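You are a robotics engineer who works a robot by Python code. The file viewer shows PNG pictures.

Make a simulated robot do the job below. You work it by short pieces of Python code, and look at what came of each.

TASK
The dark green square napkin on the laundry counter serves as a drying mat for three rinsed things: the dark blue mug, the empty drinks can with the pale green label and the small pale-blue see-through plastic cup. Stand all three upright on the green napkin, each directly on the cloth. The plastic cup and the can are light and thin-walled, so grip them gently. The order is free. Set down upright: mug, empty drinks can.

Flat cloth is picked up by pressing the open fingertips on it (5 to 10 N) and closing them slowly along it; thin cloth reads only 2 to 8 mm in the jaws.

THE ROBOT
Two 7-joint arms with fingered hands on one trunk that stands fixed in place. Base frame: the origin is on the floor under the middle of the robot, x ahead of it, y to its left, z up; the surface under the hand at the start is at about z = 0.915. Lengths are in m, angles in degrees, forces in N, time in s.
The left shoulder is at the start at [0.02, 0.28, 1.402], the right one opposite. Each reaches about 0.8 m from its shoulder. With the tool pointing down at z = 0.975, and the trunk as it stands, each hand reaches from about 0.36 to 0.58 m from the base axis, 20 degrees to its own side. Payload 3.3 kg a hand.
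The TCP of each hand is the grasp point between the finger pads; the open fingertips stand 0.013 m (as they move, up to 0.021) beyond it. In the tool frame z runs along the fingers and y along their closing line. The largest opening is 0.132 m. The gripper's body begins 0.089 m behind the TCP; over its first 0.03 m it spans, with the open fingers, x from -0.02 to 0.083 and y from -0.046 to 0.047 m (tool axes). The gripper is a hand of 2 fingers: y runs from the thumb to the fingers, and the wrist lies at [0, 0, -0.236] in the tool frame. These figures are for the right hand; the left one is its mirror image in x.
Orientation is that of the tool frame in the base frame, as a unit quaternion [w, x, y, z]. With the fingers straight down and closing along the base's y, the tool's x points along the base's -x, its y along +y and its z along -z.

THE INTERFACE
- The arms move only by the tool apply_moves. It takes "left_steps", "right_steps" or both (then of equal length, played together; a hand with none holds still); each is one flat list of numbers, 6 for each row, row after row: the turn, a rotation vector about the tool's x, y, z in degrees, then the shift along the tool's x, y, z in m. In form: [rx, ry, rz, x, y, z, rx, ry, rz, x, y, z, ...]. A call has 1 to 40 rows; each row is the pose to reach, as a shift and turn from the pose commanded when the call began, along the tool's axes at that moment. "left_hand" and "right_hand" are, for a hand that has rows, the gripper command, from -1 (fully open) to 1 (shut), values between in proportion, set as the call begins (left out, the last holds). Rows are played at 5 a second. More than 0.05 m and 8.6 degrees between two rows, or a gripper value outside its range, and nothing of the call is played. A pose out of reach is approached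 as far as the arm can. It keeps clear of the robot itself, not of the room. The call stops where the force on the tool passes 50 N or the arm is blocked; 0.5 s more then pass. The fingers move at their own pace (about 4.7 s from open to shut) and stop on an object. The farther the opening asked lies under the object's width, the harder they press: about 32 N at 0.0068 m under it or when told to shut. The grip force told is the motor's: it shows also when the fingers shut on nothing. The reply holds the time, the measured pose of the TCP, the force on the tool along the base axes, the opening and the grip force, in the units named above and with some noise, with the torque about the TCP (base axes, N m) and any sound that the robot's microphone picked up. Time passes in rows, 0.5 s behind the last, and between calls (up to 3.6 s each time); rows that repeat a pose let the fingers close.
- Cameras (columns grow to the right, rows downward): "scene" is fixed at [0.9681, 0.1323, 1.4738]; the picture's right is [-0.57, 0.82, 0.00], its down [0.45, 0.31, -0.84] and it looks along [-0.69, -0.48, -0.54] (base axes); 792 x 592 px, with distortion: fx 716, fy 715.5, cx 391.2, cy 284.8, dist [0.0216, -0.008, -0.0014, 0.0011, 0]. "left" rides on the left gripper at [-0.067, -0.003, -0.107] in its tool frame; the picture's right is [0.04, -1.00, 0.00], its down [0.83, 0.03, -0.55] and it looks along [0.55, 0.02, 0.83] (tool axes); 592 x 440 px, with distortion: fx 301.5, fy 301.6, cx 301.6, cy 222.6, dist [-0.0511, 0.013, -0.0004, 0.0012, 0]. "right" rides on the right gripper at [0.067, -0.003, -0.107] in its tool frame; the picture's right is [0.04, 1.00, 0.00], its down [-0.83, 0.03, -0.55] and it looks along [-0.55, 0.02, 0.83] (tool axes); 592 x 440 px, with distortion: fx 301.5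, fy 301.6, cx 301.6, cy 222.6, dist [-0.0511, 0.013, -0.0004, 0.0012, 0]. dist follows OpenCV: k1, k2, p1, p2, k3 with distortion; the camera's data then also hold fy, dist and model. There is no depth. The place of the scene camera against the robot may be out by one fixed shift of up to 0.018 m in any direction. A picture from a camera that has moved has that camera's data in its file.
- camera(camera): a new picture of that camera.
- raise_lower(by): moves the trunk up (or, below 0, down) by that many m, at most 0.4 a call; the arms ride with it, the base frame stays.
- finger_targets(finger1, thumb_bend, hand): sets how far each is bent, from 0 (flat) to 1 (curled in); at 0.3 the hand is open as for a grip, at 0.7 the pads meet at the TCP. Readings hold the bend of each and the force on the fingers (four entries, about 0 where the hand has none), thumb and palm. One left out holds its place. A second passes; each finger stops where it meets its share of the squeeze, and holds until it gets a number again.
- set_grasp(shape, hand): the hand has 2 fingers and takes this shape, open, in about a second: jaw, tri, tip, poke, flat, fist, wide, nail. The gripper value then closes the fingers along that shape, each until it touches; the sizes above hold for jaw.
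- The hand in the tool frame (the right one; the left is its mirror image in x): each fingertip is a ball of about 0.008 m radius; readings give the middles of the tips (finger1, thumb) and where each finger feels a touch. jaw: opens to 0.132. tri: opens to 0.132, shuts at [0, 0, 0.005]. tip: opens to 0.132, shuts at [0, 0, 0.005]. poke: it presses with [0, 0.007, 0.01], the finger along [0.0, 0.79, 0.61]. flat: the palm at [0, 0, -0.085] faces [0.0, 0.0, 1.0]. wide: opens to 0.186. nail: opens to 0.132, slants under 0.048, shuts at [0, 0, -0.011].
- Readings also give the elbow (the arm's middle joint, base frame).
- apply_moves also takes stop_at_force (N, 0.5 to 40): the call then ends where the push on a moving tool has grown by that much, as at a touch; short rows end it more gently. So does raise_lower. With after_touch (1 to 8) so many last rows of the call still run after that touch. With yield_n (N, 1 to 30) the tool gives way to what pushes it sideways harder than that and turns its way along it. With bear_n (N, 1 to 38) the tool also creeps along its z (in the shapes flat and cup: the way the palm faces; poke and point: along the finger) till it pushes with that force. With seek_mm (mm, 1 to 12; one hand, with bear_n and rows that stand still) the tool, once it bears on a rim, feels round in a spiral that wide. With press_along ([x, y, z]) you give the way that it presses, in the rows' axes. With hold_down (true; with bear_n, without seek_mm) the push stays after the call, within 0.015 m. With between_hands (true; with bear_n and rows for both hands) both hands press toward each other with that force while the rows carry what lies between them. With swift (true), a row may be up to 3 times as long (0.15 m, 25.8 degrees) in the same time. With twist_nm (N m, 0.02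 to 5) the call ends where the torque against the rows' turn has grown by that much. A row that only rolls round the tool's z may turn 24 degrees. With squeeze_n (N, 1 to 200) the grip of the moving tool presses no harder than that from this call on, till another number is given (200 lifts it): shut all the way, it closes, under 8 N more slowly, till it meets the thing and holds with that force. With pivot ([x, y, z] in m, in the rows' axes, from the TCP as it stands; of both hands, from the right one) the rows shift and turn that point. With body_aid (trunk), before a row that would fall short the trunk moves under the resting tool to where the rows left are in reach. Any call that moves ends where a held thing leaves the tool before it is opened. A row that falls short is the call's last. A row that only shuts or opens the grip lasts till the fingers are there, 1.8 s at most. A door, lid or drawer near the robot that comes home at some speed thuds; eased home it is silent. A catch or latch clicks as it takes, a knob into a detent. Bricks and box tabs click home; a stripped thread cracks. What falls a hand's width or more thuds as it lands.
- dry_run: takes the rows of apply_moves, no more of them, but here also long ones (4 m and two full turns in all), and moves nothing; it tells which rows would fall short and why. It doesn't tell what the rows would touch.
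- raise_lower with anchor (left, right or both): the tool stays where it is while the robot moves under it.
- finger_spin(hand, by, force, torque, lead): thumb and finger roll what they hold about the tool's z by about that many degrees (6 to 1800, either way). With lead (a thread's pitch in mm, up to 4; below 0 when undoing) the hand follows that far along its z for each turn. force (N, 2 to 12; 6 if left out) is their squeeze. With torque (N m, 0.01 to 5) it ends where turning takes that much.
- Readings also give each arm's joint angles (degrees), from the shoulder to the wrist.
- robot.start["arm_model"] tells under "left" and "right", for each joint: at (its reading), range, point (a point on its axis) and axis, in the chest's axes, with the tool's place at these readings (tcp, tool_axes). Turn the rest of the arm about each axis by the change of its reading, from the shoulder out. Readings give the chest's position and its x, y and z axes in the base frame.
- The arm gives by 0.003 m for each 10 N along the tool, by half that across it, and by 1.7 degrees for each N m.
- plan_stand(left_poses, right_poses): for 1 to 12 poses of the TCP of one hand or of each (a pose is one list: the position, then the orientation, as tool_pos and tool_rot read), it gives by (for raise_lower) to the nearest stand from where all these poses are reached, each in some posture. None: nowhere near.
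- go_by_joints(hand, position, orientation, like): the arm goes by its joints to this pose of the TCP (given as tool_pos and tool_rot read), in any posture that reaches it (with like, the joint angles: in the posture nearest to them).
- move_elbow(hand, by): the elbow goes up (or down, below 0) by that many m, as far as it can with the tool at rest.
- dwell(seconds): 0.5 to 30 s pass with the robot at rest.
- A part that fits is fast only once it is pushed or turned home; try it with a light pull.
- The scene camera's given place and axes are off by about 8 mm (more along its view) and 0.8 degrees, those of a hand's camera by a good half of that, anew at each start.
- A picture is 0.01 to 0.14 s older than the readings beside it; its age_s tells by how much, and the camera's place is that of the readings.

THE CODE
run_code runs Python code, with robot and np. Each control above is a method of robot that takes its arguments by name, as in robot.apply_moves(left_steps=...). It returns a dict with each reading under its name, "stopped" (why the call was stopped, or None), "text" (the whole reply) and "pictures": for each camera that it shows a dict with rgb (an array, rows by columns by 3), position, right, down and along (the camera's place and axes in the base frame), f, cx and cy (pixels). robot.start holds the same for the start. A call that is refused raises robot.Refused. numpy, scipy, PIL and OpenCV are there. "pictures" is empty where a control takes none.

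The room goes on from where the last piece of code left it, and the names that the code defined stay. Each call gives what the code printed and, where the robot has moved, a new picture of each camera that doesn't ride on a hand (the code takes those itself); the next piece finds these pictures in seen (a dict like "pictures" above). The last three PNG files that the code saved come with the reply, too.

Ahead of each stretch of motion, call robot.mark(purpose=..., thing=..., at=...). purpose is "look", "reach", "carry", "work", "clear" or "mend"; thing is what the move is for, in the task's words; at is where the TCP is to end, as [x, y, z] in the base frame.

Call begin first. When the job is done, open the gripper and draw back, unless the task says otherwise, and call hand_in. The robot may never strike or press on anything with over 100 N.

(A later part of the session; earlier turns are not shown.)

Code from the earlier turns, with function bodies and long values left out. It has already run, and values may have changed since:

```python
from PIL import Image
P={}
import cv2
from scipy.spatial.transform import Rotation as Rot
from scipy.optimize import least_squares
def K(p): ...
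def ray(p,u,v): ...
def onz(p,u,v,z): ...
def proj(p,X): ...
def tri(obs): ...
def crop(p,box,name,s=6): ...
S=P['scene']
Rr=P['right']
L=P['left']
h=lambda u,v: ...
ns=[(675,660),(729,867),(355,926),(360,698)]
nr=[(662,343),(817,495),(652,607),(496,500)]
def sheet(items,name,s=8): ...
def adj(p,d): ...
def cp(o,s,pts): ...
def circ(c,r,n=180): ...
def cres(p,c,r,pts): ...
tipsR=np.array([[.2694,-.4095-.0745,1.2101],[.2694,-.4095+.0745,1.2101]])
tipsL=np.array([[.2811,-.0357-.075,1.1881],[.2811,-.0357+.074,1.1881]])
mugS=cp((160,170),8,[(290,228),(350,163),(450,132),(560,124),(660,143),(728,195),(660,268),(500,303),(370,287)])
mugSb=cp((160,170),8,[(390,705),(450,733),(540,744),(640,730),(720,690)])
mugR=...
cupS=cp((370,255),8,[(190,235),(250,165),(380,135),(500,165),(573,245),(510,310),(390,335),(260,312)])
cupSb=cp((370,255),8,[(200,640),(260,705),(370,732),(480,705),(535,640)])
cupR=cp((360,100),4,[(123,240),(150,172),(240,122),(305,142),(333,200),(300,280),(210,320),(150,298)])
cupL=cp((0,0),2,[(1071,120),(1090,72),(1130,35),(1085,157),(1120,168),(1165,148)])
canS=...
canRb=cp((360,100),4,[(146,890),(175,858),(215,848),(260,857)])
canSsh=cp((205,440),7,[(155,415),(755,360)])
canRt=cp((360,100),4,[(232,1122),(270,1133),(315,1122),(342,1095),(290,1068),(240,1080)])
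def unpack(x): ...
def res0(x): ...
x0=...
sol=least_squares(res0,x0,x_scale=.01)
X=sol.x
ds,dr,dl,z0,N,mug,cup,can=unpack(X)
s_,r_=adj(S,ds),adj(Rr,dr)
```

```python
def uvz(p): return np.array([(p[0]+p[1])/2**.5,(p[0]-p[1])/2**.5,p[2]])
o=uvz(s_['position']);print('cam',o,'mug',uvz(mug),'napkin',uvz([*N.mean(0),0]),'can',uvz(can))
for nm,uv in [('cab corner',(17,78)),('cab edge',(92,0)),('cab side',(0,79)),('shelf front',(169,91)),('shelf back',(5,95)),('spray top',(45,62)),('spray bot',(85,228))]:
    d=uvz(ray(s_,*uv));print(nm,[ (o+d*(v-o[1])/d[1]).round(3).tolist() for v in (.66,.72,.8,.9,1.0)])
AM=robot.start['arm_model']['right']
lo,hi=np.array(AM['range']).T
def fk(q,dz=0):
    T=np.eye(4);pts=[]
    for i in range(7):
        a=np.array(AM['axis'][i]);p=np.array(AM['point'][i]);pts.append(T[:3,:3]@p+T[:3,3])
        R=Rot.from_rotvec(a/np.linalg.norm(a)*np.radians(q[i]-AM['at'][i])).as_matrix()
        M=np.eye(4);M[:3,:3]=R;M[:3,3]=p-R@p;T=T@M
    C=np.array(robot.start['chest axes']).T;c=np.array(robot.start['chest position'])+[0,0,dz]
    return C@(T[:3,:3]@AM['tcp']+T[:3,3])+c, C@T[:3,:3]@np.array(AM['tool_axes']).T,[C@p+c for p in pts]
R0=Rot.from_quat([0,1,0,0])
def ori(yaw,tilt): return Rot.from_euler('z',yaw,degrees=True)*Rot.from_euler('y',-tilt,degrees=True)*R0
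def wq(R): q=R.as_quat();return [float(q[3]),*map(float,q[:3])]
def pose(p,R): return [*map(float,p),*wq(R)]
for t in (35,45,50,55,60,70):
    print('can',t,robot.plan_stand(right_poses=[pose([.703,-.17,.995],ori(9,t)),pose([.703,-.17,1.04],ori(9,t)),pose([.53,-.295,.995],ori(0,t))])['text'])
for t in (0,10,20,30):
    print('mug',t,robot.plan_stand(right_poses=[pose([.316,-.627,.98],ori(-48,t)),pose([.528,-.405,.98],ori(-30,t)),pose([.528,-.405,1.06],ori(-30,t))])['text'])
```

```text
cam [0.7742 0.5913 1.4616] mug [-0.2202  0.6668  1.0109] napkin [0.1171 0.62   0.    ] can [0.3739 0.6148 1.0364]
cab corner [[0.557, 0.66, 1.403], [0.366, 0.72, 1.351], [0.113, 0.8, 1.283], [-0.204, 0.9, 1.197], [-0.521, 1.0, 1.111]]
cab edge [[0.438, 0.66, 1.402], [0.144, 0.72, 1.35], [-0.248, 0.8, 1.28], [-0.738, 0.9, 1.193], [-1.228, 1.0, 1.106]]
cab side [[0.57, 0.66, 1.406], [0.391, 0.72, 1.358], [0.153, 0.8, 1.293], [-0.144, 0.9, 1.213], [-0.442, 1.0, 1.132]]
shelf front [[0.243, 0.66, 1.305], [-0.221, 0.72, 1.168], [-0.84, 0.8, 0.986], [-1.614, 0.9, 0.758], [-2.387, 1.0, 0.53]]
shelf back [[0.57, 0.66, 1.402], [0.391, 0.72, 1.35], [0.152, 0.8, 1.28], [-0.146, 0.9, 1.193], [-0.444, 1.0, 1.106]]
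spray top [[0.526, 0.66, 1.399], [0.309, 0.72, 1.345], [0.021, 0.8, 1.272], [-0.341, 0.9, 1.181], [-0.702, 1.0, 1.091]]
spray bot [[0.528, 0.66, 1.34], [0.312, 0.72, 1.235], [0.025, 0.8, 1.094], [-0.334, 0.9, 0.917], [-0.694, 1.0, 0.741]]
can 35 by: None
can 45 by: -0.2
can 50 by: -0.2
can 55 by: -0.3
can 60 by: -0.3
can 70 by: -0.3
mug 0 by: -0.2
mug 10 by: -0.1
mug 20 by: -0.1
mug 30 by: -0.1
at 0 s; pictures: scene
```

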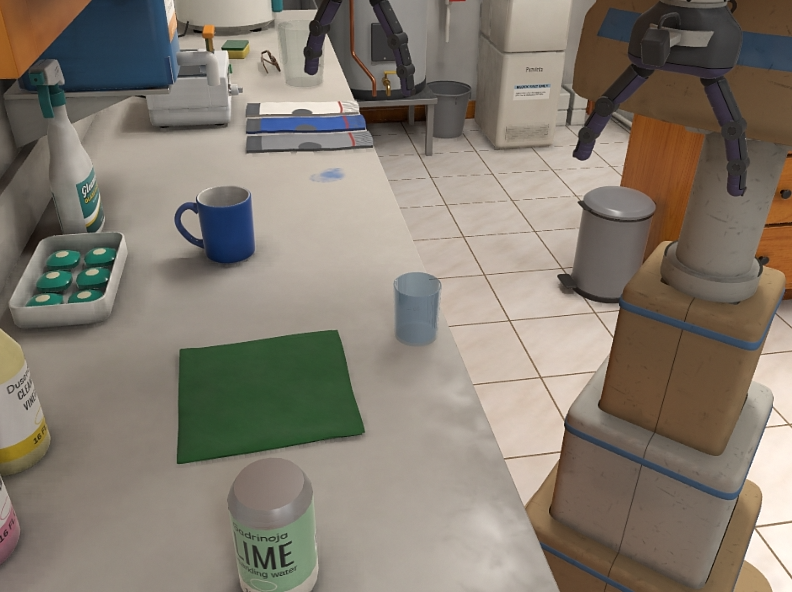

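```python
from scipy.spatial.transform import Slerp
def rq(q): return Rot.from_quat([q[1],q[2],q[3],q[0]])
cur=[np.array(robot.start['right_tool_pos']),rq(robot.start['right_tool_rot'])]
def rows(poses,base=None):
    p0,Rb=base or cur;o=[]
    for p,R in poses:
        o+=list(np.degrees((Rb.inv()*R).as_rotvec()))+list(Rb.inv().apply(np.array(p)-p0))
    return [float(v) for v in o]
def ik(p,R,q0,dz):
    def f(q):
        t,M,pts=fk(q,dz)
        return np.r_[(t-p)*1000,np.degrees((Rot.from_matrix(M).inv()*R).as_rotvec())*3,(q-q0)*.01,((q-(lo+hi)/2)/((hi-lo)/2))**5*.5]
    s=least_squares(f,np.clip(q0,lo+.1,hi-.1),bounds=(lo,hi));return s.x,np.linalg.norm(s.fun[:3]),np.linalg.norm(s.fun[3:6])/3
for dz,tc in((-.2,50),(-.2,55),(-.22,55),(-.25,60)):
    W=[([.62,-.183,1.05],ori(9,tc)),([.703,-.17,.992],ori(9,tc)),([.69,-.175,1.035],ori(9,tc)),([.535,-.295,1.03],ori(0,tc)),([.535,-.295,.995],ori(0,tc)),([.45,-.30,1.09],ori(0,tc)),([.28,-.585,1.08],ori(-48,28)),([.316,-.627,.975],ori(-48,28)),([.316,-.627,1.02],ori(-48,28)),([.528,-.405,1.02],ori(-35,28)),([.528,-.405,.975],ori(-35,28)),([.49,-.38,1.07],ori(-35,28)),([.326,-.277,1.05],ori(0,0)),([.326,-.277,.96],ori(0,0)),([.45,-.357,.96],ori(0,0)),([.43,-.357,1.1],ori(0,0))]
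    print(dz,tc,robot.dry_run(right_steps=rows([(np.array(p)-[0,0,dz],R) for p,R in W]))['text'])
    q=np.array(AM['at'])
    for p,R in W:
        q,e,a=ik(np.array(p),R,q,dz);print('  ',p,q.round(0),round(e,1),round(a,1),fk(q,dz)[2][3].round(2))
```

```text
-0.2 50 right hand would fall short: row 1, 2, 3, 4, 16 (row 1: joint 1, 2 at its end (1 is at the shoulder); short by 0.06 m and 7.0 degrees; another posture of the arm reaches the last pose; with body_aid the robot looks for a place from which the rows are in reach)
right fingertips at the last pose, as now bent (base frame): [[0.428, -0.282, 1.296], [0.428, -0.43, 1.296]]
   [0.62, -0.183, 1.05] [-66. 147.  62.  96. -37. -21.  49.] 15.1 5.8 [ 0.26 -0.42  1.29]
   [0.703, -0.17, 0.992] [-66. 147.  46.  89. -13. -12.  43.] 84.5 12.3 [ 0.26 -0.42  1.29]
   [0.69, -0.175, 1.035] [-66. 147.  53.  88. -20. -13.  42.] 56.6 11.8 [ 0.26 -0.42  1.29]
   [0.535, -0.295, 1.03] [-53. 139.  47. 118. -45. -31.  68.] 0.0 0.0 [ 0.22 -0.46  1.33]
   [0.535, -0.295, 0.995] [-58. 139.  45. 117. -40. -36.  65.] 0.0 0.0 [ 0.23 -0.46  1.31]
   [0.45, -0.3, 1.09] [-34. 135.  47. 139. -59. -25.  85.] 0.0 0.0 [ 0.16 -0.47  1.37]
   [0.28, -0.585, 1.08] [ 20. 129. -16. 125. -67.   7.  78.] 0.0 0.0 [-0.01 -0.51  1.38]
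   [0.316, -0.627, 0.975] [  6. 115. -22. 114. -57.  -9.  70.] 0.0 0.0 [ 0.04 -0.55  1.32]
   [0.316, -0.627, 1.02] [  8. 121. -19. 113. -59.  -2.  71.] 0.0 0.0 [ 0.03 -0.53  1.35]
   [0.528, -0.405, 1.02] [-54. 147.  47.  87. -67.   2.  85.] 0.0 0.0 [ 0.24 -0.42  1.33]
   [0.528, -0.405, 0.975] [-61. 146.  48.  88. -64.  -3.  86.] 0.0 0.0 [ 0.25 -0.43  1.31]
   [0.49, -0.38, 1.07] [-45. 147.  51.  98. -74.   6.  91.] 0.0 0.0 [ 0.22 -0.42  1.37]
   [0.326, -0.277, 1.05] [-39. 143.  57. 121. -71.  34.  78.] 0.0 0.0 [ 0.19 -0.44  1.38]
   [0.326, -0.277, 0.96] [-52. 142.  53. 125. -64.  18.  81.] 0.0 0.0 [ 0.22 -0.44  1.34]
   [0.45, -0.357, 0.96] [-61. 147.  48.  81. -69.  28.  45.] 0.0 0.0 [ 0.25 -0.42  1.31]
   [0.43, -0.357, 1.1] [-43. 147.  50.  81. -84.  38.  37.] 4.3 2.9 [ 0.21 -0.42  1.38]
-0.2 55 right hand would fall short: row 1, 2, 3, 4, 7, 16 (row 1: joint 1, 2 at its end (1 is at the shoulder); short by 0.046 m and 6.0 degrees; another posture of the arm reaches the last pose; with body_aid the robot looks for a place from which the rows are in reach)
right fingertips at the last pose, as now bent (base frame): [[0.428, -0.282, 1.296], [0.428, -0.43, 1.296]]
   [0.62, -0.183, 1.05] [-66. 147.  60.  99. -33. -26.  49.] 12.6 4.6 [ 0.26 -0.42  1.29]
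   [0.703, -0.17, 0.992] [-66. 147.  45.  90. -11. -15.  42.] 83.9 11.0 [ 0.26 -0.42  1.29]
   [0.69, -0.175, 1.035] [-66. 147.  51.  89. -16. -16.  42.] 55.0 10.3 [ 0.26 -0.42  1.29]
   [0.535, -0.295, 1.03] [-54. 138.  45. 121. -41. -39.  67.] 0.0 0.0 [ 0.22 -0.46  1.32]
   [0.535, -0.295, 0.995] [-59. 139.  41. 120. -34. -44.  63.] 0.0 0.0 [ 0.23 -0.46  1.3 ]
   [0.45, -0.3, 1.09] [-33. 136.  43. 143. -57. -34.  88.] 0.0 0.0 [ 0.16 -0.47  1.38]
   [0.28, -0.585, 1.08] [ 20. 130. -16. 125. -66.   7.  78.] 0.0 0.0 [-0.01 -0.51  1.38]
   [0.316, -0.627, 0.975] [  6. 116. -22. 114. -56.  -9.  70.] 0.0 0.0 [ 0.04 -0.55  1.32]
   [0.316, -0.627, 1.02] [  8. 121. -19. 114. -58.  -2.  71.] 0.0 0.0 [ 0.03 -0.53  1.35]
   [0.528, -0.405, 1.02] [-54. 147.  47.  87. -67.   2.  85.] 0.0 0.0 [ 0.24 -0.42  1.33]
   [0.528, -0.405, 0.975] [-61. 146.  48.  88. -64.  -3.  86.] 0.0 0.0 [ 0.25 -0.43  1.31]
   [0.49, -0.38, 1.07] [-45. 147.  51.  98. -74.   6.  91.] 0.0 0.0 [ 0.22 -0.42  1.37]
   [0.326, -0.277, 1.05] [-39. 143.  57. 121. -71.  34.  78.] 0.0 0.0 [ 0.19 -0.44  1.38]
   [0.326, -0.277, 0.96] [-52. 142.  53. 125. -64.  18.  81.] 0.0 0.0 [ 0.22 -0.44  1.34]
   [0.45, -0.357, 0.96] [-61. 147.  48.  81. -69.  28.  45.] 0.0 0.0 [ 0.25 -0.42  1.31]
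   [0.43, -0.357, 1.1] [-43. 147.  50.  81. -84.  38.  37.] 4.3 2.9 [ 0.21 -0.42  1.38]
-0.22 55 right hand would fall short: row 1, 2, 3, 4, 16 (row 1: joint 1, 2 at its end (1 is at the shoulder); short by 0.042 m and 5.0 degrees; another posture of the arm reaches the last pose; with body_aid the robot looks for a place from which the rows are in reach)
right fingertips at the last pose, as now bent (base frame): [[0.428, -0.282, 1.316], [0.428, -0.43, 1.316]]
   [0.62, -0.183, 1.05] [-66. 147.  64.  98. -38. -26.  49.] 9.8 4.0 [ 0.26 -0.42  1.28]
   [0.703, -0.17, 0.992] [-66. 147.  47.  89. -13. -15.  42.] 75.1 11.0 [ 0.26 -0.42  1.27]
   [0.69, -0.175, 1.035] [-66. 147.  54.  88. -19. -16.  41.] 48.3 10.2 [ 0.26 -0.42  1.27]
   [0.535, -0.295, 1.03] [-52. 137.  47. 121. -45. -36.  68.] 0.0 0.0 [ 0.21 -0.46  1.31]
   [0.535, -0.295, 0.995] [-57. 138.  44. 121. -39. -42.  65.] 0.0 0.0 [ 0.22 -0.46  1.29]
   [0.45, -0.3, 1.09] [-30. 135.  46. 142. -59. -29.  88.] 0.0 0.0 [ 0.15 -0.47  1.36]
   [0.28, -0.585, 1.08] [ 21. 130. -13. 123. -69.  10.  77.] 0.0 0.0 [-0.02 -0.51  1.36]
   [0.316, -0.627, 0.975] [  8. 117. -20. 114. -59.  -6.  70.] 0.0 0.0 [ 0.03 -0.54  1.31]
   [0.316, -0.627, 1.02] [  9. 123. -17. 113. -60.   1.  70.] 0.0 0.0 [ 0.02 -0.53  1.34]
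   [0.528, -0.405, 1.02] [-53. 147.  49.  86. -70.   4.  83.] 0.0 0.0 [ 0.24 -0.42  1.32]
   [0.528, -0.405, 0.975] [-58. 146.  49.  88. -66.  -2.  85.] 0.0 0.0 [ 0.25 -0.43  1.3 ]
   [0.49, -0.38, 1.07] [-44. 147.  52.  96. -77.   8.  89.] 0.0 0.0 [ 0.21 -0.42  1.35]
   [0.326, -0.277, 1.05] [-36. 144.  57. 119. -72.  38.  76.] 0.0 0.0 [ 0.18 -0.43  1.37]
   [0.326, -0.277, 0.96] [-49. 142.  54. 124. -65.  21.  81.] 0.0 0.0 [ 0.22 -0.44  1.33]
   [0.45, -0.357, 0.96] [-59. 147.  50.  80. -73.  29.  43.] 0.0 0.0 [ 0.25 -0.42  1.3 ]
   [0.43, -0.357, 1.1] [-40. 147.  49.  81. -84.  40.  37.] 6.6 4.4 [ 0.2  -0.42  1.37]
-0.25 60 right hand would fall short: row 1, 2, 3, 4, 7, 16 (row 1: joint 1, 2 at its end (1 is at the shoulder); short by 0.022 m and 3.0 degrees; another posture of the arm reaches the last pose; with body_aid the robot looks for a place from which the rows are in reach)
right fingertips at the last pose, as now bent (base frame): [[0.428, -0.282, 1.346], [0.428, -0.43, 1.346]]
   [0.62, -0.183, 1.05] [-66. 147.  69. 100. -42. -31.  50.] 4.7 2.1 [ 0.26 -0.42  1.25]
   [0.703, -0.17, 0.992] [-66. 147.  50.  89. -13. -18.  40.] 62.6 10.0 [ 0.26 -0.42  1.24]
   [0.69, -0.175, 1.035] [-66. 147.  57.  89. -20. -19.  40.] 38.1 8.7 [ 0.26 -0.42  1.24]
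   [0.535, -0.295, 1.03] [-50. 135.  49. 124. -47. -40.  69.] 0.0 0.0 [ 0.2  -0.47  1.28]
   [0.535, -0.295, 0.995] [-54. 136.  45. 124. -40. -46.  65.] 0.0 0.0 [ 0.22 -0.47  1.27]
   [0.45, -0.3, 1.09] [-26. 135.  46. 144. -60. -31.  90.] 0.0 0.0 [ 0.14 -0.47  1.34]
   [0.28, -0.585, 1.08] [ 21. 132.  -9. 120. -72.  15.  74.] 0.0 0.0 [-0.02 -0.5   1.34]
   [0.316, -0.627, 0.975] [  9. 120. -18. 113. -61.  -2.  70.] 0.0 0.0 [ 0.03 -0.54  1.29]
   [0.316, -0.627, 1.02] [ 10. 126. -15. 111. -62.   6.  69.] 0.0 0.0 [ 0.02 -0.52  1.32]
   [0.528, -0.405, 1.02] [-52. 147.  54.  83. -75.   5.  79.] 0.0 0.0 [ 0.23 -0.42  1.3 ]
   [0.528, -0.405, 0.975] [-56. 146.  51.  87. -70.   1.  83.] 0.0 0.0 [ 0.24 -0.43  1.28]
   [0.49, -0.38, 1.07] [-44. 147.  58.  91. -84.   9.  85.] 0.0 0.0 [ 0.21 -0.42  1.33]
   [0.326, -0.277, 1.05] [-32. 145.  58. 115. -75.  43.  72.] 0.0 0.0 [ 0.17 -0.43  1.36]
   [0.326, -0.277, 0.96] [-44. 142.  55. 123. -67.  27.  80.] 0.0 0.0 [ 0.2  -0.44  1.31]
   [0.45, -0.357, 0.96] [-59. 147.  56.  76. -81.  28.  38.] 0.0 0.0 [ 0.25 -0.42  1.27]
   [0.43, -0.357, 1.1] [-35. 147.  47.  81. -84.  42.  36.] 10.6 7.0 [ 0.18 -0.42  1.35]
at 0 s; pictures: scene
```

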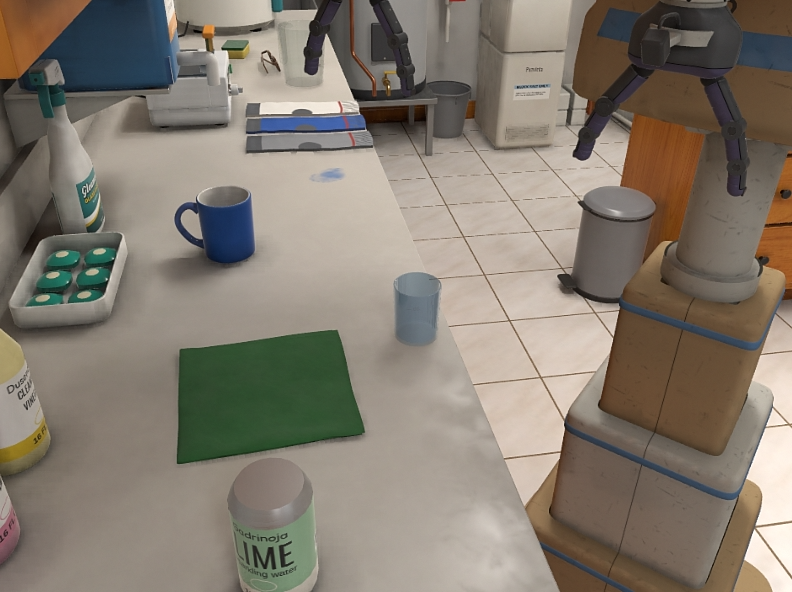

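```python
qs=np.array(AM['at'])
def jpath(qa,qb,dz):
    pa,pb=fk(qa,dz)[0],fk(qb,dz)[0]
    for s in np.linspace(0,1,9):
        t,M,pts=fk(qa+(qb-qa)*s,dz);e=(pb-pa)/np.linalg.norm(pb-pa)
        print('   ',t.round(3),'dev',round(np.linalg.norm(np.cross(t-pa,e)),3),'z',M[:,2].round(2),'tcp v',uvz(t)[1].round(2),'wrist',uvz(pts[5]).round(2),'elb',uvz(pts[3]).round(2))
for dz,tc in ((-.2,55),(-.23,55)):
    W=[([.62,-.183,1.05],ori(9,tc)),([.703,-.17,.992],ori(9,tc)),([.69,-.175,1.035],ori(9,tc)),([.535,-.295,1.03],ori(0,tc)),([.535,-.295,.995],ori(0,tc)),([.47,-.30,1.08],ori(0,tc)),([.28,-.585,1.08],ori(-48,28)),([.316,-.627,.975],ori(-48,28)),([.316,-.627,1.02],ori(-48,28)),([.528,-.405,1.02],ori(-35,28)),([.528,-.405,.975],ori(-35,28)),([.49,-.38,1.07],ori(-35,28)),([.326,-.277,1.05],ori(0,0)),([.326,-.277,.96],ori(0,0)),([.45,-.357,.96],ori(0,0)),([.43,-.357,1.1],ori(0,0))]
    q=np.array([80,20,-70,50,0,0,0.]);Q=[]
    for p,R in W:
        q,e,a=ik(np.array(p),R,q,dz);Q.append(q);print('  ',p,q.round(0),round(e,1),round(a,1),fk(q,dz)[2][3].round(2))
    print('to can');jpath(qs,Q[0],0)
    q,e,a=ik(np.array(W[6][0]),W[6][1],np.array([20,80,-10,110,-60,0,70.]),dz);print(q,e,a)
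    print('to mug');jpath(qs,q,0)
```

```text
[0.62, -0.183, 1.05] [ 90.  32. -81.  92. -58. -39.  36.] 0.0 0.0 [ 0.28 -0.41  1.21]
   [0.703, -0.17, 0.992] [ 86.  19. -89.  61. -36. -28.  18.] 0.0 0.0 [ 0.31 -0.35  1.18]
   [0.69, -0.175, 1.035] [ 90.  22. -86.  67. -44. -30.  22.] 0.0 0.0 [ 0.3  -0.36  1.2 ]
   [0.535, -0.295, 1.03] [ 96.  52. -91. 120. -65. -45.  57.] 0.0 0.0 [ 0.22 -0.49  1.22]
   [0.535, -0.295, 0.995] [ 91.  53. -94. 119. -55. -49.  50.] 0.0 0.0 [ 0.22 -0.5   1.2 ]
   [0.47, -0.3, 1.08] [ 123.   53. -108.  138.  -75.  -35.   82.] 0.0 0.0 [ 0.19 -0.5   1.3 ]
   [0.28, -0.585, 1.08] [ 155.   66. -147.  101.  -84.    1.   72.] 99.1 5.5 [ 0.1  -0.54  1.31]
   [0.316, -0.627, 0.975] [ 152.   84. -147.  103.  -84.  -18.   63.] 23.8 3.4 [ 0.07 -0.57  1.23]
   [0.316, -0.627, 1.02] [ 153.   76. -147.   96.  -84.   -9.   61.] 41.9 4.3 [ 0.08 -0.56  1.27]
   [0.528, -0.405, 1.02] [ 123.   35. -128.   87.  -71.   -0.   83.] 0.0 0.0 [ 0.24 -0.43  1.33]
   [0.528, -0.405, 0.975] [ 116.   36. -126.   87.  -68.   -6.   84.] 0.0 0.0 [ 0.25 -0.43  1.3 ]
   [0.49, -0.38, 1.07] [ 134.   34. -129.   98.  -75.    6.   91.] 0.0 0.0 [ 0.22 -0.42  1.37]
   [0.326, -0.277, 1.05] [ 141.   37. -123.  121.  -71.   34.   78.] 0.0 0.0 [ 0.19 -0.44  1.38]
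   [0.326, -0.277, 0.96] [ 126.   39. -125.  124.  -66.   17.   81.] 0.0 0.0 [ 0.23 -0.44  1.33]
   [0.45, -0.357, 0.96] [ 120.   33. -133.   82.  -68.   28.   45.] 0.0 0.0 [ 0.25 -0.42  1.31]
   [0.43, -0.357, 1.1] [ 140.   26. -142.   78.  -77.   47.   37.] 0.0 0.0 [ 0.21 -0.39  1.39]
to can
    [ 0.268 -0.407  1.217] dev 0.0 z [ 0. -0. -1.] tcp v 0.48 wrist [-0.1   0.48  1.45] elb [-0.3   0.42  1.57]
    [ 0.307 -0.437  1.212] dev 0.047 z [ 0.21  0.1  -0.97] tcp v 0.53 wrist [-0.14  0.51  1.44] elb [-0.35  0.42  1.52]
    [ 0.346 -0.452  1.196] dev 0.083 z [ 0.38  0.17 -0.91] tcp v 0.56 wrist [-0.17  0.53  1.41] elb [-0.37  0.43  1.47]
    [ 0.389 -0.445  1.173] dev 0.109 z [ 0.49  0.22 -0.84] tcp v 0.59 wrist [-0.16  0.54  1.37] elb [-0.37  0.44  1.41]
    [ 0.439 -0.412  1.155] dev 0.121 z [ 0.56  0.26 -0.79] tcp v 0.6 wrist [-0.12  0.55  1.34] elb [-0.34  0.46  1.36]
    [ 0.492 -0.359  1.15 ] dev 0.116 z [ 0.6   0.28 -0.75] tcp v 0.6 wrist [-0.05  0.55  1.33] elb [-0.29  0.48  1.34]
    [ 0.542 -0.296  1.163] dev 0.093 z [ 0.64  0.27 -0.72] tcp v 0.59 wrist [0.02 0.53 1.33] elb [-0.22  0.5   1.34]
    [ 0.584 -0.235  1.196] dev 0.055 z [ 0.71  0.22 -0.67] tcp v 0.58 wrist [0.09 0.5  1.35] elb [-0.15  0.5   1.36]
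    [ 0.62  -0.183  1.25 ] dev 0.0 z [ 0.81  0.13 -0.57] tcp v 0.57 wrist [0.15 0.45 1.39] elb [-0.09  0.49  1.41]
[ 21.4525 126.0225 -13.8681 124.9975 -71.2684   5.9912  77.6817] 0.0015343681747605324 0.0005169755873111368
to mug
    [ 0.268 -0.407  1.217] dev 0.0 z [ 0. -0. -1.] tcp v 0.48 wrist [-0.1   0.48  1.45] elb [-0.3   0.42  1.57]
    [ 0.276 -0.429  1.224] dev 0.007 z [ 0.06 -0.04 -1.  ] tcp v 0.5 wrist [-0.11  0.48  1.46] elb [-0.31  0.42  1.57]
    [ 0.283 -0.451  1.232] dev 0.012 z [ 0.11 -0.08 -0.99] tcp v 0.52 wrist [-0.12  0.49  1.47] elb [-0.32  0.41  1.57]
    [ 0.288 -0.474  1.24 ] dev 0.015 z [ 0.16 -0.13 -0.98] tcp v 0.54 wrist [-0.14  0.49  1.47] elb [-0.33  0.4   1.58]
    [ 0.29  -0.496  1.249] dev 0.016 z [ 0.2  -0.17 -0.96] tcp v 0.56 wrist [-0.15  0.49  1.48] elb [-0.34  0.39  1.58]
    [ 0.291 -0.519  1.257] dev 0.015 z [ 0.24 -0.22 -0.95] tcp v 0.57 wrist [-0.17  0.5   1.48] elb [-0.35  0.38  1.57]
    [ 0.289 -0.541  1.265] dev 0.012 z [ 0.27 -0.26 -0.93] tcp v 0.59 wrist [-0.18  0.5   1.48] elb [-0.36  0.38  1.57]
    [ 0.285 -0.563  1.273] dev 0.007 z [ 0.29 -0.31 -0.91] tcp v 0.6 wrist [-0.19  0.5   1.49] elb [-0.37  0.37  1.57]
    [ 0.28  -0.585  1.28 ] dev 0.0 z [ 0.31 -0.35 -0.88] tcp v 0.61 wrist [-0.21  0.5   1.49] elb [-0.38  0.36  1.57]
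   [0.62, -0.183, 1.05] [ 96.  31. -83.  92. -61. -36.  40.] 0.0 0.0 [ 0.28 -0.41  1.2 ]
   [0.703, -0.17, 0.992] [ 91.  19. -91.  62. -40. -26.  21.] 0.0 0.0 [ 0.31 -0.35  1.17]
   [0.69, -0.175, 1.035] [ 95.  22. -88.  67. -48. -27.  25.] 0.0 0.0 [ 0.3  -0.36  1.2 ]
   [0.535, -0.295, 1.03] [105.  51. -95. 120. -68. -39.  62.] 0.0 0.0 [ 0.22 -0.49  1.22]
   [0.535, -0.295, 0.995] [100.  52. -98. 120. -61. -45.  58.] 0.0 0.0 [ 0.22 -0.49  1.2 ]
   [0.47, -0.3, 1.08] [ 130.   52. -109.  137.  -75.  -29.   82.] 0.0 0.0 [ 0.18 -0.49  1.29]
   [0.28, -0.585, 1.08] [ 158.   64. -147.   99.  -84.    4.   70.] 109.6 4.8 [ 0.1  -0.53  1.3 ]
   [0.316, -0.627, 0.975] [ 153.   78. -147.   98.  -84.  -12.   62.] 36.0 4.1 [ 0.08 -0.56  1.23]
   [0.316, -0.627, 1.02] [ 155.   72. -147.   91.  -84.   -5.   58.] 53.4 4.2 [ 0.09 -0.55  1.25]
   [0.528, -0.405, 1.02] [ 127.   33. -129.   85.  -72.    4.   81.] 0.0 0.0 [ 0.24 -0.42  1.31]
   [0.528, -0.405, 0.975] [ 121.   35. -127.   87.  -70.   -2.   83.] 0.0 0.0 [ 0.25 -0.43  1.29]
   [0.49, -0.38, 1.07] [ 138.   32. -130.   95.  -76.   10.   89.] 0.0 0.0 [ 0.21 -0.42  1.35]
   [0.326, -0.277, 1.05] [ 146.   36. -124.  118.  -72.   40.   75.] 0.0 0.0 [ 0.17 -0.43  1.37]
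   [0.326, -0.277, 0.96] [ 132.   38. -125.  124.  -67.   23.   81.] 0.0 0.0 [ 0.21 -0.44  1.32]
   [0.45, -0.357, 0.96] [ 124.   31. -135.   81.  -69.   32.   44.] 0.0 0.0 [ 0.25 -0.41  1.3 ]
   [0.43, -0.357, 1.1] [ 143.   21. -147.   73.  -78.   55.   32.] 0.0 0.0 [ 0.21 -0.37  1.38]
to can
    [ 0.268 -0.407  1.217] dev 0.0 z [ 0. -0. -1.] tcp v 0.48 wrist [-0.1   0.48  1.45] elb [-0.3   0.42  1.57]
    [ 0.306 -0.438  1.214] dev 0.046 z [ 0.21  0.1  -0.97] tcp v 0.53 wrist [-0.14  0.51  1.44] elb [-0.35  0.42  1.52]
    [ 0.344 -0.452  1.199] dev 0.082 z [ 0.37  0.18 -0.91] tcp v 0.56 wrist [-0.17  0.53  1.41] elb [-0.38  0.43  1.47]
    [ 0.388 -0.442  1.179] dev 0.106 z [ 0.48  0.24 -0.84] tcp v 0.59 wrist [-0.16  0.55  1.38] elb [-0.37  0.44  1.41]
    [ 0.439 -0.407  1.164] dev 0.118 z [ 0.55  0.28 -0.79] tcp v 0.6 wrist [-0.12  0.55  1.35] elb [-0.34  0.46  1.36]
    [ 0.493 -0.352  1.163] dev 0.113 z [ 0.59  0.31 -0.75] tcp v 0.6 wrist [-0.05  0.55  1.34] elb [-0.28  0.48  1.34]
    [ 0.542 -0.289  1.182] dev 0.092 z [ 0.63  0.3  -0.72] tcp v 0.59 wrist [0.02 0.53 1.35] elb [-0.21  0.5   1.35]
    [ 0.585 -0.23   1.22 ] dev 0.055 z [ 0.7   0.23 -0.67] tcp v 0.58 wrist [0.1  0.5  1.38] elb [-0.15  0.5   1.38]
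    [ 0.62  -0.183  1.28 ] dev 0.0 z [ 0.81  0.13 -0.57] tcp v 0.57 wrist [0.15 0.45 1.42] elb [-0.09  0.49  1.43]
[ 21.1466 129.4263 -10.3502 122.0302 -72.429   11.4681  75.7759] 0.0015195553177238307 0.0005426495485106443
to mug
    [ 0.268 -0.407  1.217] dev 0.0 z [ 0. -0. -1.] tcp v 0.48 wrist [-0.1   0.48  1.45] elb [-0.3   0.42  1.57]
    [ 0.277 -0.428  1.227] dev 0.008 z [ 0.06 -0.04 -1.  ] tcp v 0.5 wrist [-0.11  0.48  1.46] elb [-0.31  0.42  1.57]
    [ 0.284 -0.45   1.238] dev 0.014 z [ 0.11 -0.08 -0.99] tcp v 0.52 wrist [-0.12  0.49  1.47] elb [-0.31  0.41  1.58]
    [ 0.29  -0.472  1.25 ] dev 0.017 z [ 0.16 -0.13 -0.98] tcp v 0.54 wrist [-0.13  0.49  1.48] elb [-0.32  0.4   1.58]
    [ 0.293 -0.495  1.262] dev 0.019 z [ 0.2  -0.17 -0.96] tcp v 0.56 wrist [-0.15  0.49  1.49] elb [-0.33  0.39  1.58]
    [ 0.293 -0.517  1.275] dev 0.018 z [ 0.24 -0.22 -0.95] tcp v 0.57 wrist [-0.16  0.5   1.5 ] elb [-0.34  0.38  1.58]
    [ 0.291 -0.54   1.287] dev 0.014 z [ 0.27 -0.26 -0.93] tcp v 0.59 wrist [-0.18  0.5   1.51] elb [-0.35  0.37  1.58]
    [ 0.287 -0.563  1.299] dev 0.008 z [ 0.29 -0.31 -0.91] tcp v 0.6 wrist [-0.19  0.5   1.51] elb [-0.36  0.36  1.58]
    [ 0.28  -0.585  1.31 ] dev 0.0 z [ 0.31 -0.35 -0.88] tcp v 0.61 wrist [-0.21  0.5   1.52] elb [-0.37  0.35  1.58]
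at 0 s; pictures: none, as the robot has not moved
```

```python
for dz in (-.14,-.2):
  print('can',dz,ik(np.array([.703,-.17,.992]),ori(9,55),np.array([80,20,-70,50,0,0,0.]),dz))
  for t in (25,35,45,55):
    for y in (-35,-20,-5):
        R=ori(y,t);q=np.array([100,60,-110,110,-60,-30,60.]);o=''
        for p in (np.array([.316,-.627,.98]),np.array([.316,-.627,1.0])-R.apply([0,0,.07])):
            q,e,a=ik(p,R,q,dz);o+=f'{q.round(0)} {e:.0f} {a:.0f} | '
        print(t,y,o,fk(q,dz)[2][3].round(2))
```

```text
can -0.14 (array([ 74.0071,  17.9689, -80.3519,  56.6893, -27.2785, -31.2776,
         2.9318]), np.float64(0.0014435159513320123), np.float64(0.0005789911413818406))
25 -35 [ 99.  98. -97. 106. -73. -17.  40.] 0 0 | [ 59. 103. -45. 115. -84.  -7.  49.] 0 0 |  [-0.01 -0.57  1.3 ]
25 -20 [ 98. 101. -97. 102. -68. -10.  19.] 0 0 | [ 73. 106. -58. 110. -81.  -1.  26.] 0 0 |  [-0.03 -0.57  1.29]
25 -5 [ 97. 102. -96.  96. -66.  -1.  -1.] 0 0 | [ 75. 107. -60. 102. -79.   6.   3.] 0 0 |  [-0.03 -0.57  1.29]
35 -35 [  97.  105. -101.  116.  -60.  -28.   38.] 0 0 | [ 80. 110. -68. 128. -77. -18.  52.] 0 0 |  [-0.05 -0.56  1.29]
35 -20 [  97.  110. -101.  111.  -53.  -16.   16.] 0 0 | [ 88. 117. -76. 121. -68.  -8.  24.] 0 0 |  [-0.08 -0.55  1.27]
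35 -5 [  96.  110. -101.  104.  -50.   -2.   -3.] 0 0 | [ 88. 118. -77. 111. -65.   5.   1.] 0 0 |  [-0.09 -0.55  1.27]
45 -35 [  94.  111. -109.  122.  -39.  -38.   29.] 0 0 | [ 86. 118. -83. 138. -62. -32.  47.] 0 0 |  [-0.09 -0.55  1.27]
45 -20 [  94.  117. -109.  117.  -32.  -20.    8.] 0 0 | [ 88. 128. -88. 129. -47. -14.  16.] 0 0 |  [-0.13 -0.53  1.27]
45 -5 [  94.  117. -108.  107.  -32.   -1.   -8.] 0 0 | [ 88. 128. -88. 116. -45.   6.  -4.] 0 0 |  [-0.14 -0.53  1.27]
55 -35 [  88.  114. -122.  125.   -3.  -44.    9.] 0 0 | [  76.  126. -101.  142.  -17.  -45.   20.] 0 0 |  [-0.13 -0.53  1.29]
55 -20 [  93.  121. -121.  119.   -7.  -21.   -4.] 0 0 | [  80.  135. -104.  132.  -14.  -17.    2.] 0 0 |  [-0.16 -0.51  1.29]
55 -5 [  94.  121. -119.  108.  -12.    2.  -13.] 0 0 | [  82.  134. -102.  118.  -18.    9.  -10.] 0 0 |  [-0.16 -0.51  1.28]
can -0.2 (array([ 80.8219,  19.3281, -78.3328,  60.5749, -37.3663, -32.593 ,
         8.7214]), np.float64(0.00188938083533351), np.float64(0.0006973502979432198))
25 -35 [ 75.  97. -62. 106. -84. -12.  43.] 0 0 | [ 29. 117. -20. 113. -73.   7.  52.] 0 0 |  [-0.02 -0.54  1.32]
25 -20 [ 94.  99. -78. 102. -82.  -7.  21.] 0 0 | [ 42. 114. -29. 108. -76.  11.  29.] 0 0 |  [-0.03 -0.55  1.3 ]
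25 -5 [ 94. 100. -78.  96. -80.   1.   1.] 0 0 | [ 45. 113. -32. 100. -76.  18.   6.] 0 0 |  [-0.03 -0.55  1.29]
35 -35 [ 96. 104. -84. 117. -76. -22.  44.] 0 0 | [ 56. 114. -39. 127. -77.  -6.  56.] 0 0 |  [-0.05 -0.55  1.28]
35 -20 [ 98. 109. -87. 112. -69. -12.  20.] 0 0 | [ 74. 116. -53. 120. -74.   1.  29.] 0 0 |  [-0.08 -0.55  1.25]
35 -5 [ 98. 110. -87. 104. -66.   0.  -0.] 0 0 | [ 77. 117. -58. 109. -72.  12.   4.] 0 0 |  [-0.08 -0.55  1.24]
45 -35 [ 99. 111. -94. 126. -63. -32.  39.] 0 0 | [ 76. 118. -59. 139. -73. -20.  56.] 0 0 |  [-0.09 -0.55  1.24]
45 -20 [101. 118. -95. 120. -53. -17.  14.] 0 0 | [ 91. 125. -71. 129. -65.  -6.  24.] 0 0 |  [-0.13 -0.53  1.21]
45 -5 [100. 119. -94. 110. -50.   0.  -4.] 0 0 | [ 92. 126. -73. 115. -61.  10.  -0.] 0 0 |  [-0.13 -0.53  1.21]
55 -35 [  99.  119. -106.  131.  -38.  -42.   24.] 0 0 | [ 32. 138. -72. 144.  -2. -35.  37.] 3 1 |  [-0.07 -0.5   1.37]
55 -20 [ 100.  126. -105.  123.  -31.  -20.    3.] 0 0 | [ 93. 137. -85. 135. -43. -12.  13.] 0 0 |  [-0.17 -0.5   1.19]
55 -5 [  99.  125. -103.  113.  -32.    2.  -10.] 0 0 | [ 93. 136. -86. 119. -42.  11.  -6.] 0 0 |  [-0.17 -0.5   1.19]
at 0 s; pictures: none, as the robot has not moved
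```

```python
print('counter end',uvz(onz(r_,*h(960,624),.916)),uvz(onz(r_,*h(700,745),.916)))
def show(r):
    print({k:v for k,v in r.items() if k.startswith('right') or k in('stopped','time','chest position','left_tool_pos','sound')})
    ex=[l for l in r['text'].split('\n') if not l.startswith(('left_','right_','time','chest','trunk'))];print(ex)
def hand(name='h.png'):
    p=robot.camera(camera='right')['pictures']['right'];im=Image.fromarray(p['rgb']);im.resize((im.width*2,im.height*2),Image.LANCZOS).save(name);return p
Rc=ori(9,55);pre=np.array([.635,-.1805,1.06])
q,e,a=ik(pre,Rc,np.array([80,30,-75,85,-50,-35,25.]),-.15);print(q,e,a)
jpath(qs,q,0)
robot.mark(purpose='reach',thing='empty drinks can',at=[.703,-.17,.99])
try:
    r=robot.go_by_joints(hand='right',position=list(map(float,pre+[0,0,.15])),orientation=wq(Rc),like=list(map(float,q)));show(r);H1=hand()
except robot.Refused as ex: print('refused',ex)
```

```text
counter end [0.4563 0.5002 0.916 ] [0.4495 0.8286 0.916 ]
[ 81.3236  30.4622 -76.9447  87.2341 -49.4627 -42.6328  24.5841] 0.0001792974083910886 0.00014022187304795112
    [ 0.268 -0.407  1.217] dev 0.0 z [ 0. -0. -1.] tcp v 0.48 wrist [-0.1   0.48  1.45] elb [-0.3   0.42  1.57]
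    [ 0.313 -0.435  1.21 ] dev 0.048 z [ 0.22  0.11 -0.97] tcp v 0.53 wrist [-0.14  0.51  1.44] elb [-0.35  0.42  1.52]
    [ 0.356 -0.453  1.194] dev 0.087 z [ 0.4   0.18 -0.9 ] tcp v 0.57 wrist [-0.16  0.53  1.41] elb [-0.37  0.43  1.46]
    [ 0.401 -0.45   1.17 ] dev 0.115 z [ 0.52  0.22 -0.83] tcp v 0.6 wrist [-0.16  0.55  1.37] elb [-0.37  0.44  1.41]
    [ 0.451 -0.423  1.146] dev 0.129 z [ 0.59  0.25 -0.77] tcp v 0.62 wrist [-0.12  0.56  1.33] elb [-0.34  0.46  1.36]
    [ 0.505 -0.372  1.134] dev 0.124 z [ 0.64  0.26 -0.73] tcp v 0.62 wrist [-0.06  0.56  1.31] elb [-0.29  0.48  1.32]
    [ 0.555 -0.308  1.138] dev 0.099 z [ 0.67  0.25 -0.7 ] tcp v 0.61 wrist [0.02 0.54 1.3 ] elb [-0.22  0.49  1.32]
    [ 0.599 -0.241  1.163] dev 0.058 z [ 0.72  0.21 -0.66] tcp v 0.59 wrist [0.1  0.51 1.32] elb [-0.15  0.5   1.33]
    [ 0.635 -0.181  1.21 ] dev 0.0 z [ 0.81  0.13 -0.57] tcp v 0.58 wrist [0.16 0.46 1.35] elb [-0.08  0.49  1.37]
{'stopped': None, 'time': 3.9, 'left_tool_pos': [0.2812, -0.0357, 1.193], 'right_tool_pos': [0.6358, -0.1814, 1.2101], 'right_tool_rot': [0.46, -0.07, 0.885, 0.036], 'right_force': [0.3, -0.3, -0.1], 'right_moment': [-0.02, 0.0, 0.0], 'right_gripper_width': 0.1318, 'right_grip_force': 0.0, 'right_shape': 'jaw', 'right_bend': [0.3, 0.3], 'right_finger forces': [0.0, 0.1, 0.0, 0.0, 0.1, 0.1], 'right_fingertips': [[0.0005, 0.0747, 0.0054], [-0.0009, -0.0742, 0.0047]], 'right_joint angles': [80.3, 30.3, -74.4, 88.2, -51.5, -44.2, 24.6], 'right_elbow': [0.2831, -0.405, 1.3643], 'chest position': [0.0055, -0.0029, 1.4001]}
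[]
at 4 s; pictures: scene, h.png
```

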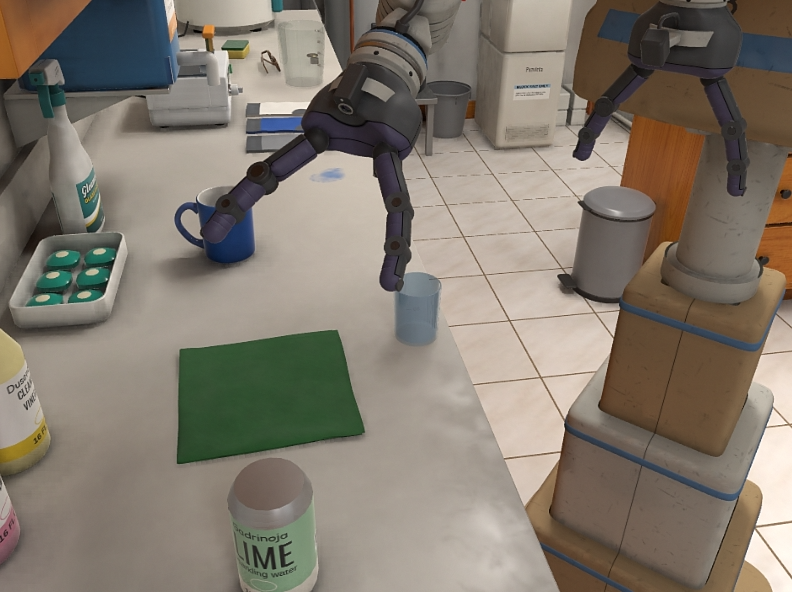

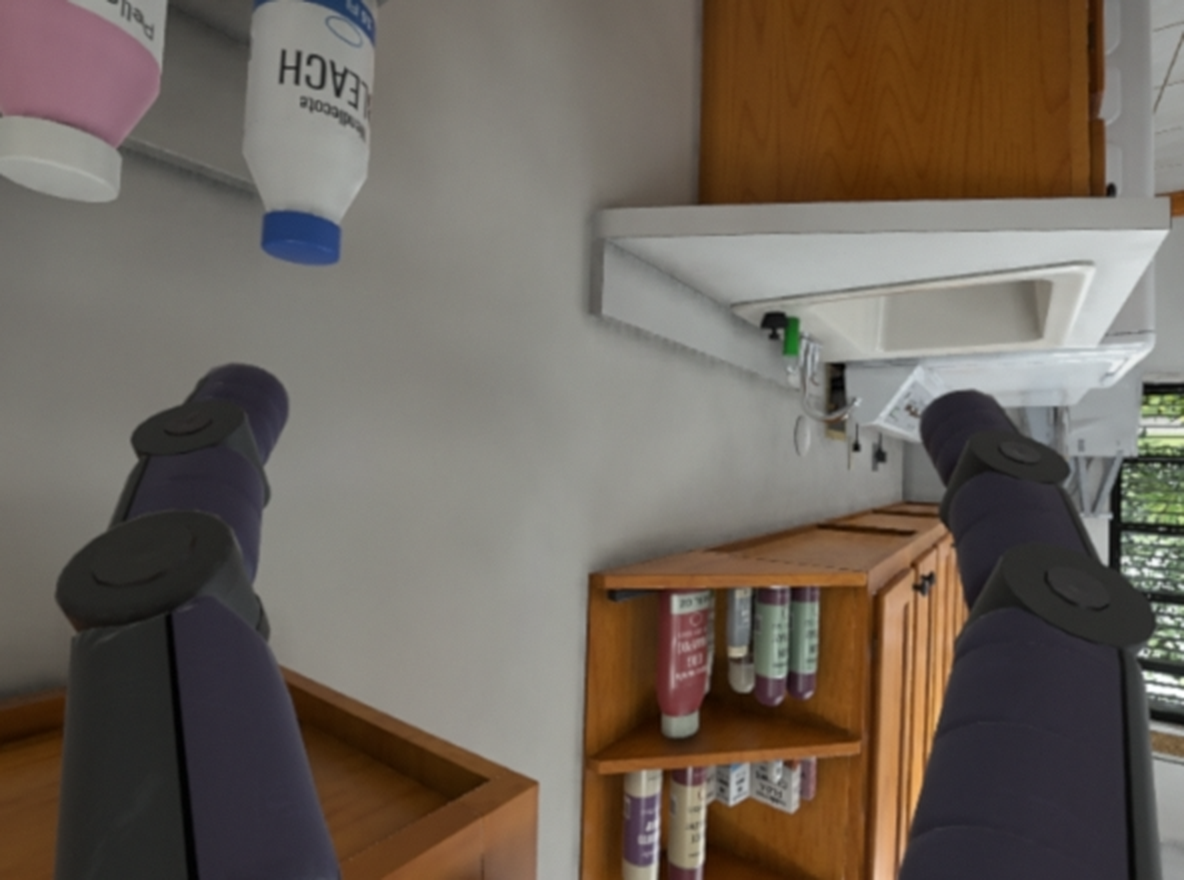

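```python
S1=seen['scene'];r1=r
c,e=tri([(s_,17,78),(adj(H1,dr),*h(538,783))]);print('cabinet corner uvz',uvz(c),e)
def tips(r): return np.array(r['right_tool_pos'])+rq(r['right_tool_rot']).apply(r['right_fingertips'])
print('tips pred',proj(s_,tips(r)))
sheet([(S1,(190,210,240,260)),(S1,(370,250,420,300))],'a.png',10)
cur=[pre+[0,0,.15],Rc]
def nap(a,b):
    # a along near->left corner, b along near->right corner; metres from the centre
    s,t=.5+a/.195,.5+b/.195
    return N[0]*(1-s)*(1-t)+N[1]*s*(1-t)+N[2]*s*t+N[3]*(1-s)*t
pcan,pmug,pcup=nap(.045,-.036),nap(-.022,.040),nap(-.048,-.049)
print(pcan,pmug,pcup)
for dz in (-.15,):
  for tm,ym,yp in((35,-30,-25),(30,-30,-25),(35,-20,-10)):
    Rm=ori(ym,tm);Rp=ori(yp,tm);Ru=ori(0,20)
    W=[([.703,-.17,.992],Rc),([.69,-.175,1.03],Rc),([*pcan,1.03],ori(9,55)),([*pcan,.995],ori(9,55)),([.475,-.305,1.05],ori(9,52)),([.38,-.46,1.075],ori(-10,42)),([.28,-.605,1.06],Rm),([.316,-.627,.975],Rm),([.316,-.627,1.02],Rm),([*pmug,1.02],Rp),([*pmug,.975],Rp),([.49,-.38,1.06],Rp),([.31,-.277,1.04],Ru),([.326,-.277,.96],Ru),([*pcup,.96],Ru),([.40,-.357,1.1],Ru)]
    print(dz,tm,ym,robot.dry_run(right_steps=rows([(np.array(p)-[0,0,dz],R) for p,R in W]))['text'])
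    q=np.array(r['right_joint angles'])
    for p,R in W:
        q,e,a=ik(np.array(p),R,q,dz);print('  ',np.array(p),q.round(0),round(e,1),round(a,1),fk(q,dz)[2][3].round(2))
```

```text
cabinet corner uvz [0.4442 0.695  1.3732] [0.0009, 0.0009]
tips pred [[389.639  282.3132]
 [211.8304 233.2882]]
[ 0.5245 -0.2984] [ 0.5366 -0.3985] [ 0.4518 -0.3587]
-0.15 35 -30 right hand would fall short: row 13, 14 (row 13: joint 3, 4 at its end (1 is at the shoulder); short by 0.041 m and 6.0 degrees; another posture of the arm reaches the last pose; with body_aid the robot looks for a place from which the rows are in reach)
right fingertips at the last pose, as now bent (base frame): [[0.402, -0.283, 1.245], [0.402, -0.431, 1.245]]
   [ 0.703 -0.17   0.992] [ 77.  18. -84.  58. -29. -30.   8.] 0.0 0.0 [ 0.3  -0.35  1.19]
   [ 0.69  -0.175  1.03 ] [ 80.  22. -81.  66. -36. -34.  12.] 0.0 0.0 [ 0.3  -0.37  1.21]
   [ 0.5245 -0.2984  1.03  ] [ 76.  63. -81. 120. -41. -43.  25.] 0.0 0.0 [ 0.18 -0.53  1.22]
   [ 0.5245 -0.2984  0.995 ] [ 70.  63. -84. 117. -29. -44.  16.] 0.0 0.0 [ 0.17 -0.53  1.2 ]
   [ 0.475 -0.305  1.05 ] [ 84.  67. -82. 131. -57. -40.  42.] 0.0 0.0 [ 0.16 -0.54  1.24]
   [ 0.38  -0.46   1.075] [ 94.  90. -74. 138. -81. -21.  56.] 0.0 0.0 [ 0.05 -0.57  1.26]
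   [ 0.28  -0.605  1.06 ] [ 79. 113. -66. 127. -74. -13.  44.] 0.0 0.0 [-0.06 -0.56  1.28]
   [ 0.316 -0.627  0.975] [ 72. 107. -84. 116. -50. -21.  34.] 0.0 0.0 [-0.03 -0.57  1.27]
   [ 0.316 -0.627  1.02 ] [ 72. 107. -72. 117. -61. -17.  37.] 0.0 0.0 [-0.03 -0.57  1.28]
   [ 0.5366 -0.3985  1.02  ] [ 98.  46. -96.  93. -78. -27.  69.] 0.0 0.0 [ 0.24 -0.47  1.28]
   [ 0.5366 -0.3985  0.975 ] [  95.   46. -102.   93.  -69.  -30.   69.] 0.0 0.0 [ 0.24 -0.47  1.27]
   [ 0.49 -0.38  1.06] [ 120.   45. -116.  110.  -77.  -18.   87.] 0.0 0.0 [ 0.22 -0.47  1.35]
   [ 0.31  -0.277  1.04 ] [ 151.   30. -147.  144.  -43.    2.   95.] 8.0 3.6 [ 0.17 -0.41  1.47]
   [ 0.326 -0.277  0.96 ] [ 124.   36. -137.  143.  -55.  -22.   96.] 0.0 0.0 [ 0.24 -0.43  1.37]
   [ 0.4518 -0.3587  0.96  ] [ 116.   50. -130.  108.  -55.   -7.   55.] 0.0 0.0 [ 0.22 -0.49  1.32]
   [ 0.4   -0.357  1.1  ] [ 141.   54. -125.  121.  -73.   11.   63.] 0.0 0.0 [ 0.15 -0.5   1.39]
-0.15 30 -30 right hand would fall short: row 13, 14 (row 13: joint 3, 4 at its end (1 is at the shoulder); short by 0.033 m and 4.0 degrees; another posture of the arm reaches the last pose; with body_aid the robot looks for a place from which the rows are in reach)
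right fingertips at the last pose, as now bent (base frame): [[0.402, -0.283, 1.245], [0.402, -0.431, 1.245]]
   [ 0.703 -0.17   0.992] [ 77.  18. -84.  58. -29. -30.   8.] 0.0 0.0 [ 0.3  -0.35  1.19]
   [ 0.69  -0.175  1.03 ] [ 80.  22. -81.  66. -36. -34.  12.] 0.0 0.0 [ 0.3  -0.37  1.21]
   [ 0.5245 -0.2984  1.03  ] [ 76.  63. -81. 120. -41. -43.  25.] 0.0 0.0 [ 0.18 -0.53  1.22]
   [ 0.5245 -0.2984  0.995 ] [ 70.  63. -84. 117. -29. -44.  16.] 0.0 0.0 [ 0.17 -0.53  1.2 ]
   [ 0.475 -0.305  1.05 ] [ 84.  67. -82. 131. -57. -40.  42.] 0.0 0.0 [ 0.16 -0.54  1.24]
   [ 0.38  -0.46   1.075] [ 94.  90. -74. 138. -81. -21.  56.] 0.0 0.0 [ 0.05 -0.57  1.26]
   [ 0.28  -0.605  1.06 ] [ 71. 110. -57. 123. -77.  -8.  44.] 0.0 0.0 [-0.05 -0.56  1.29]
   [ 0.316 -0.627  0.975] [ 63. 104. -72. 111. -56. -16.  36.] 0.0 0.0 [-0.01 -0.57  1.28]
   [ 0.316 -0.627  1.02 ] [ 61. 105. -60. 112. -66. -12.  38.] 0.0 0.0 [-0.02 -0.57  1.29]
   [ 0.5366 -0.3985  1.02  ] [ 98.  44. -93.  86. -80. -22.  65.] 0.0 0.0 [ 0.25 -0.46  1.28]
   [ 0.5366 -0.3985  0.975 ] [  96.   44. -102.   87.  -71.  -23.   65.] 0.0 0.0 [ 0.25 -0.46  1.27]
   [ 0.49 -0.38  1.06] [ 120.   44. -116.  105.  -77.  -11.   83.] 0.0 0.0 [ 0.22 -0.47  1.35]
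   [ 0.31  -0.277  1.04 ] [ 151.   30. -147.  144.  -43.    2.   95.] 8.0 3.6 [ 0.17 -0.41  1.47]
   [ 0.326 -0.277  0.96 ] [ 124.   36. -137.  143.  -55.  -22.   96.] 0.0 0.0 [ 0.24 -0.43  1.37]
   [ 0.4518 -0.3587  0.96  ] [ 116.   50. -130.  108.  -55.   -7.   55.] 0.0 0.0 [ 0.22 -0.49  1.32]
   [ 0.4   -0.357  1.1  ] [ 141.   54. -125.  121.  -73.   11.   63.] 0.0 0.0 [ 0.15 -0.5   1.39]
-0.15 35 -20 right hand would fall short: row 13, 14 (row 13: joint 3, 4 at its end (1 is at the shoulder); short by 0.039 m and 3.0 degrees; another posture of the arm reaches the last pose; with body_aid the robot looks for a place from which the rows are in reach)
right fingertips at the last pose, as now bent (base frame): [[0.402, -0.283, 1.245], [0.402, -0.431, 1.245]]
   [ 0.703 -0.17   0.992] [ 77.  18. -84.  58. -29. -30.   8.] 0.0 0.0 [ 0.3  -0.35  1.19]
   [ 0.69  -0.175  1.03 ] [ 80.  22. -81.  66. -36. -34.  12.] 0.0 0.0 [ 0.3  -0.37  1.21]
   [ 0.5245 -0.2984  1.03  ] [ 76.  63. -81. 120. -41. -43.  25.] 0.0 0.0 [ 0.18 -0.53  1.22]
   [ 0.5245 -0.2984  0.995 ] [ 70.  63. -84. 117. -29. -44.  16.] 0.0 0.0 [ 0.17 -0.53  1.2 ]
   [ 0.475 -0.305  1.05 ] [ 84.  67. -82. 131. -57. -40.  42.] 0.0 0.0 [ 0.16 -0.54  1.24]
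   [ 0.38  -0.46   1.075] [ 94.  90. -74. 138. -81. -21.  56.] 0.0 0.0 [ 0.05 -0.57  1.26]
   [ 0.28  -0.605  1.06 ] [ 86. 116. -71. 123. -71.  -6.  28.] 0.0 0.0 [-0.08 -0.55  1.27]
   [ 0.316 -0.627  0.975] [ 80. 109. -90. 112. -47. -13.  19.] 0.0 0.0 [-0.05 -0.57  1.26]
   [ 0.316 -0.627  1.02 ] [ 80. 110. -79. 113. -58. -10.  22.] 0.0 0.0 [-0.05 -0.56  1.27]
   [ 0.5366 -0.3985  1.02  ] [ 93.  54. -88.  96. -71. -24.  47.] 0.0 0.0 [ 0.21 -0.5   1.26]
   [ 0.5366 -0.3985  0.975 ] [ 89.  55. -92.  95. -62. -27.  44.] 0.0 0.0 [ 0.21 -0.5   1.25]
   [ 0.49 -0.38  1.06] [ 111.   56. -103.  112.  -75.  -19.   64.] 0.0 0.0 [ 0.2  -0.51  1.31]
   [ 0.31  -0.277  1.04 ] [ 151.   30. -147.  144.  -43.    2.   95.] 8.0 3.6 [ 0.17 -0.41  1.47]
   [ 0.326 -0.277  0.96 ] [ 124.   36. -137.  143.  -55.  -22.   96.] 0.0 0.0 [ 0.24 -0.43  1.37]
   [ 0.4518 -0.3587  0.96  ] [ 116.   50. -130.  108.  -55.   -7.   55.] 0.0 0.0 [ 0.22 -0.49  1.32]
   [ 0.4   -0.357  1.1  ] [ 141.   54. -125.  121.  -73.   11.   63.] 0.0 0.0 [ 0.15 -0.5   1.39]
at 4 s; pictures: scene, a.png
```

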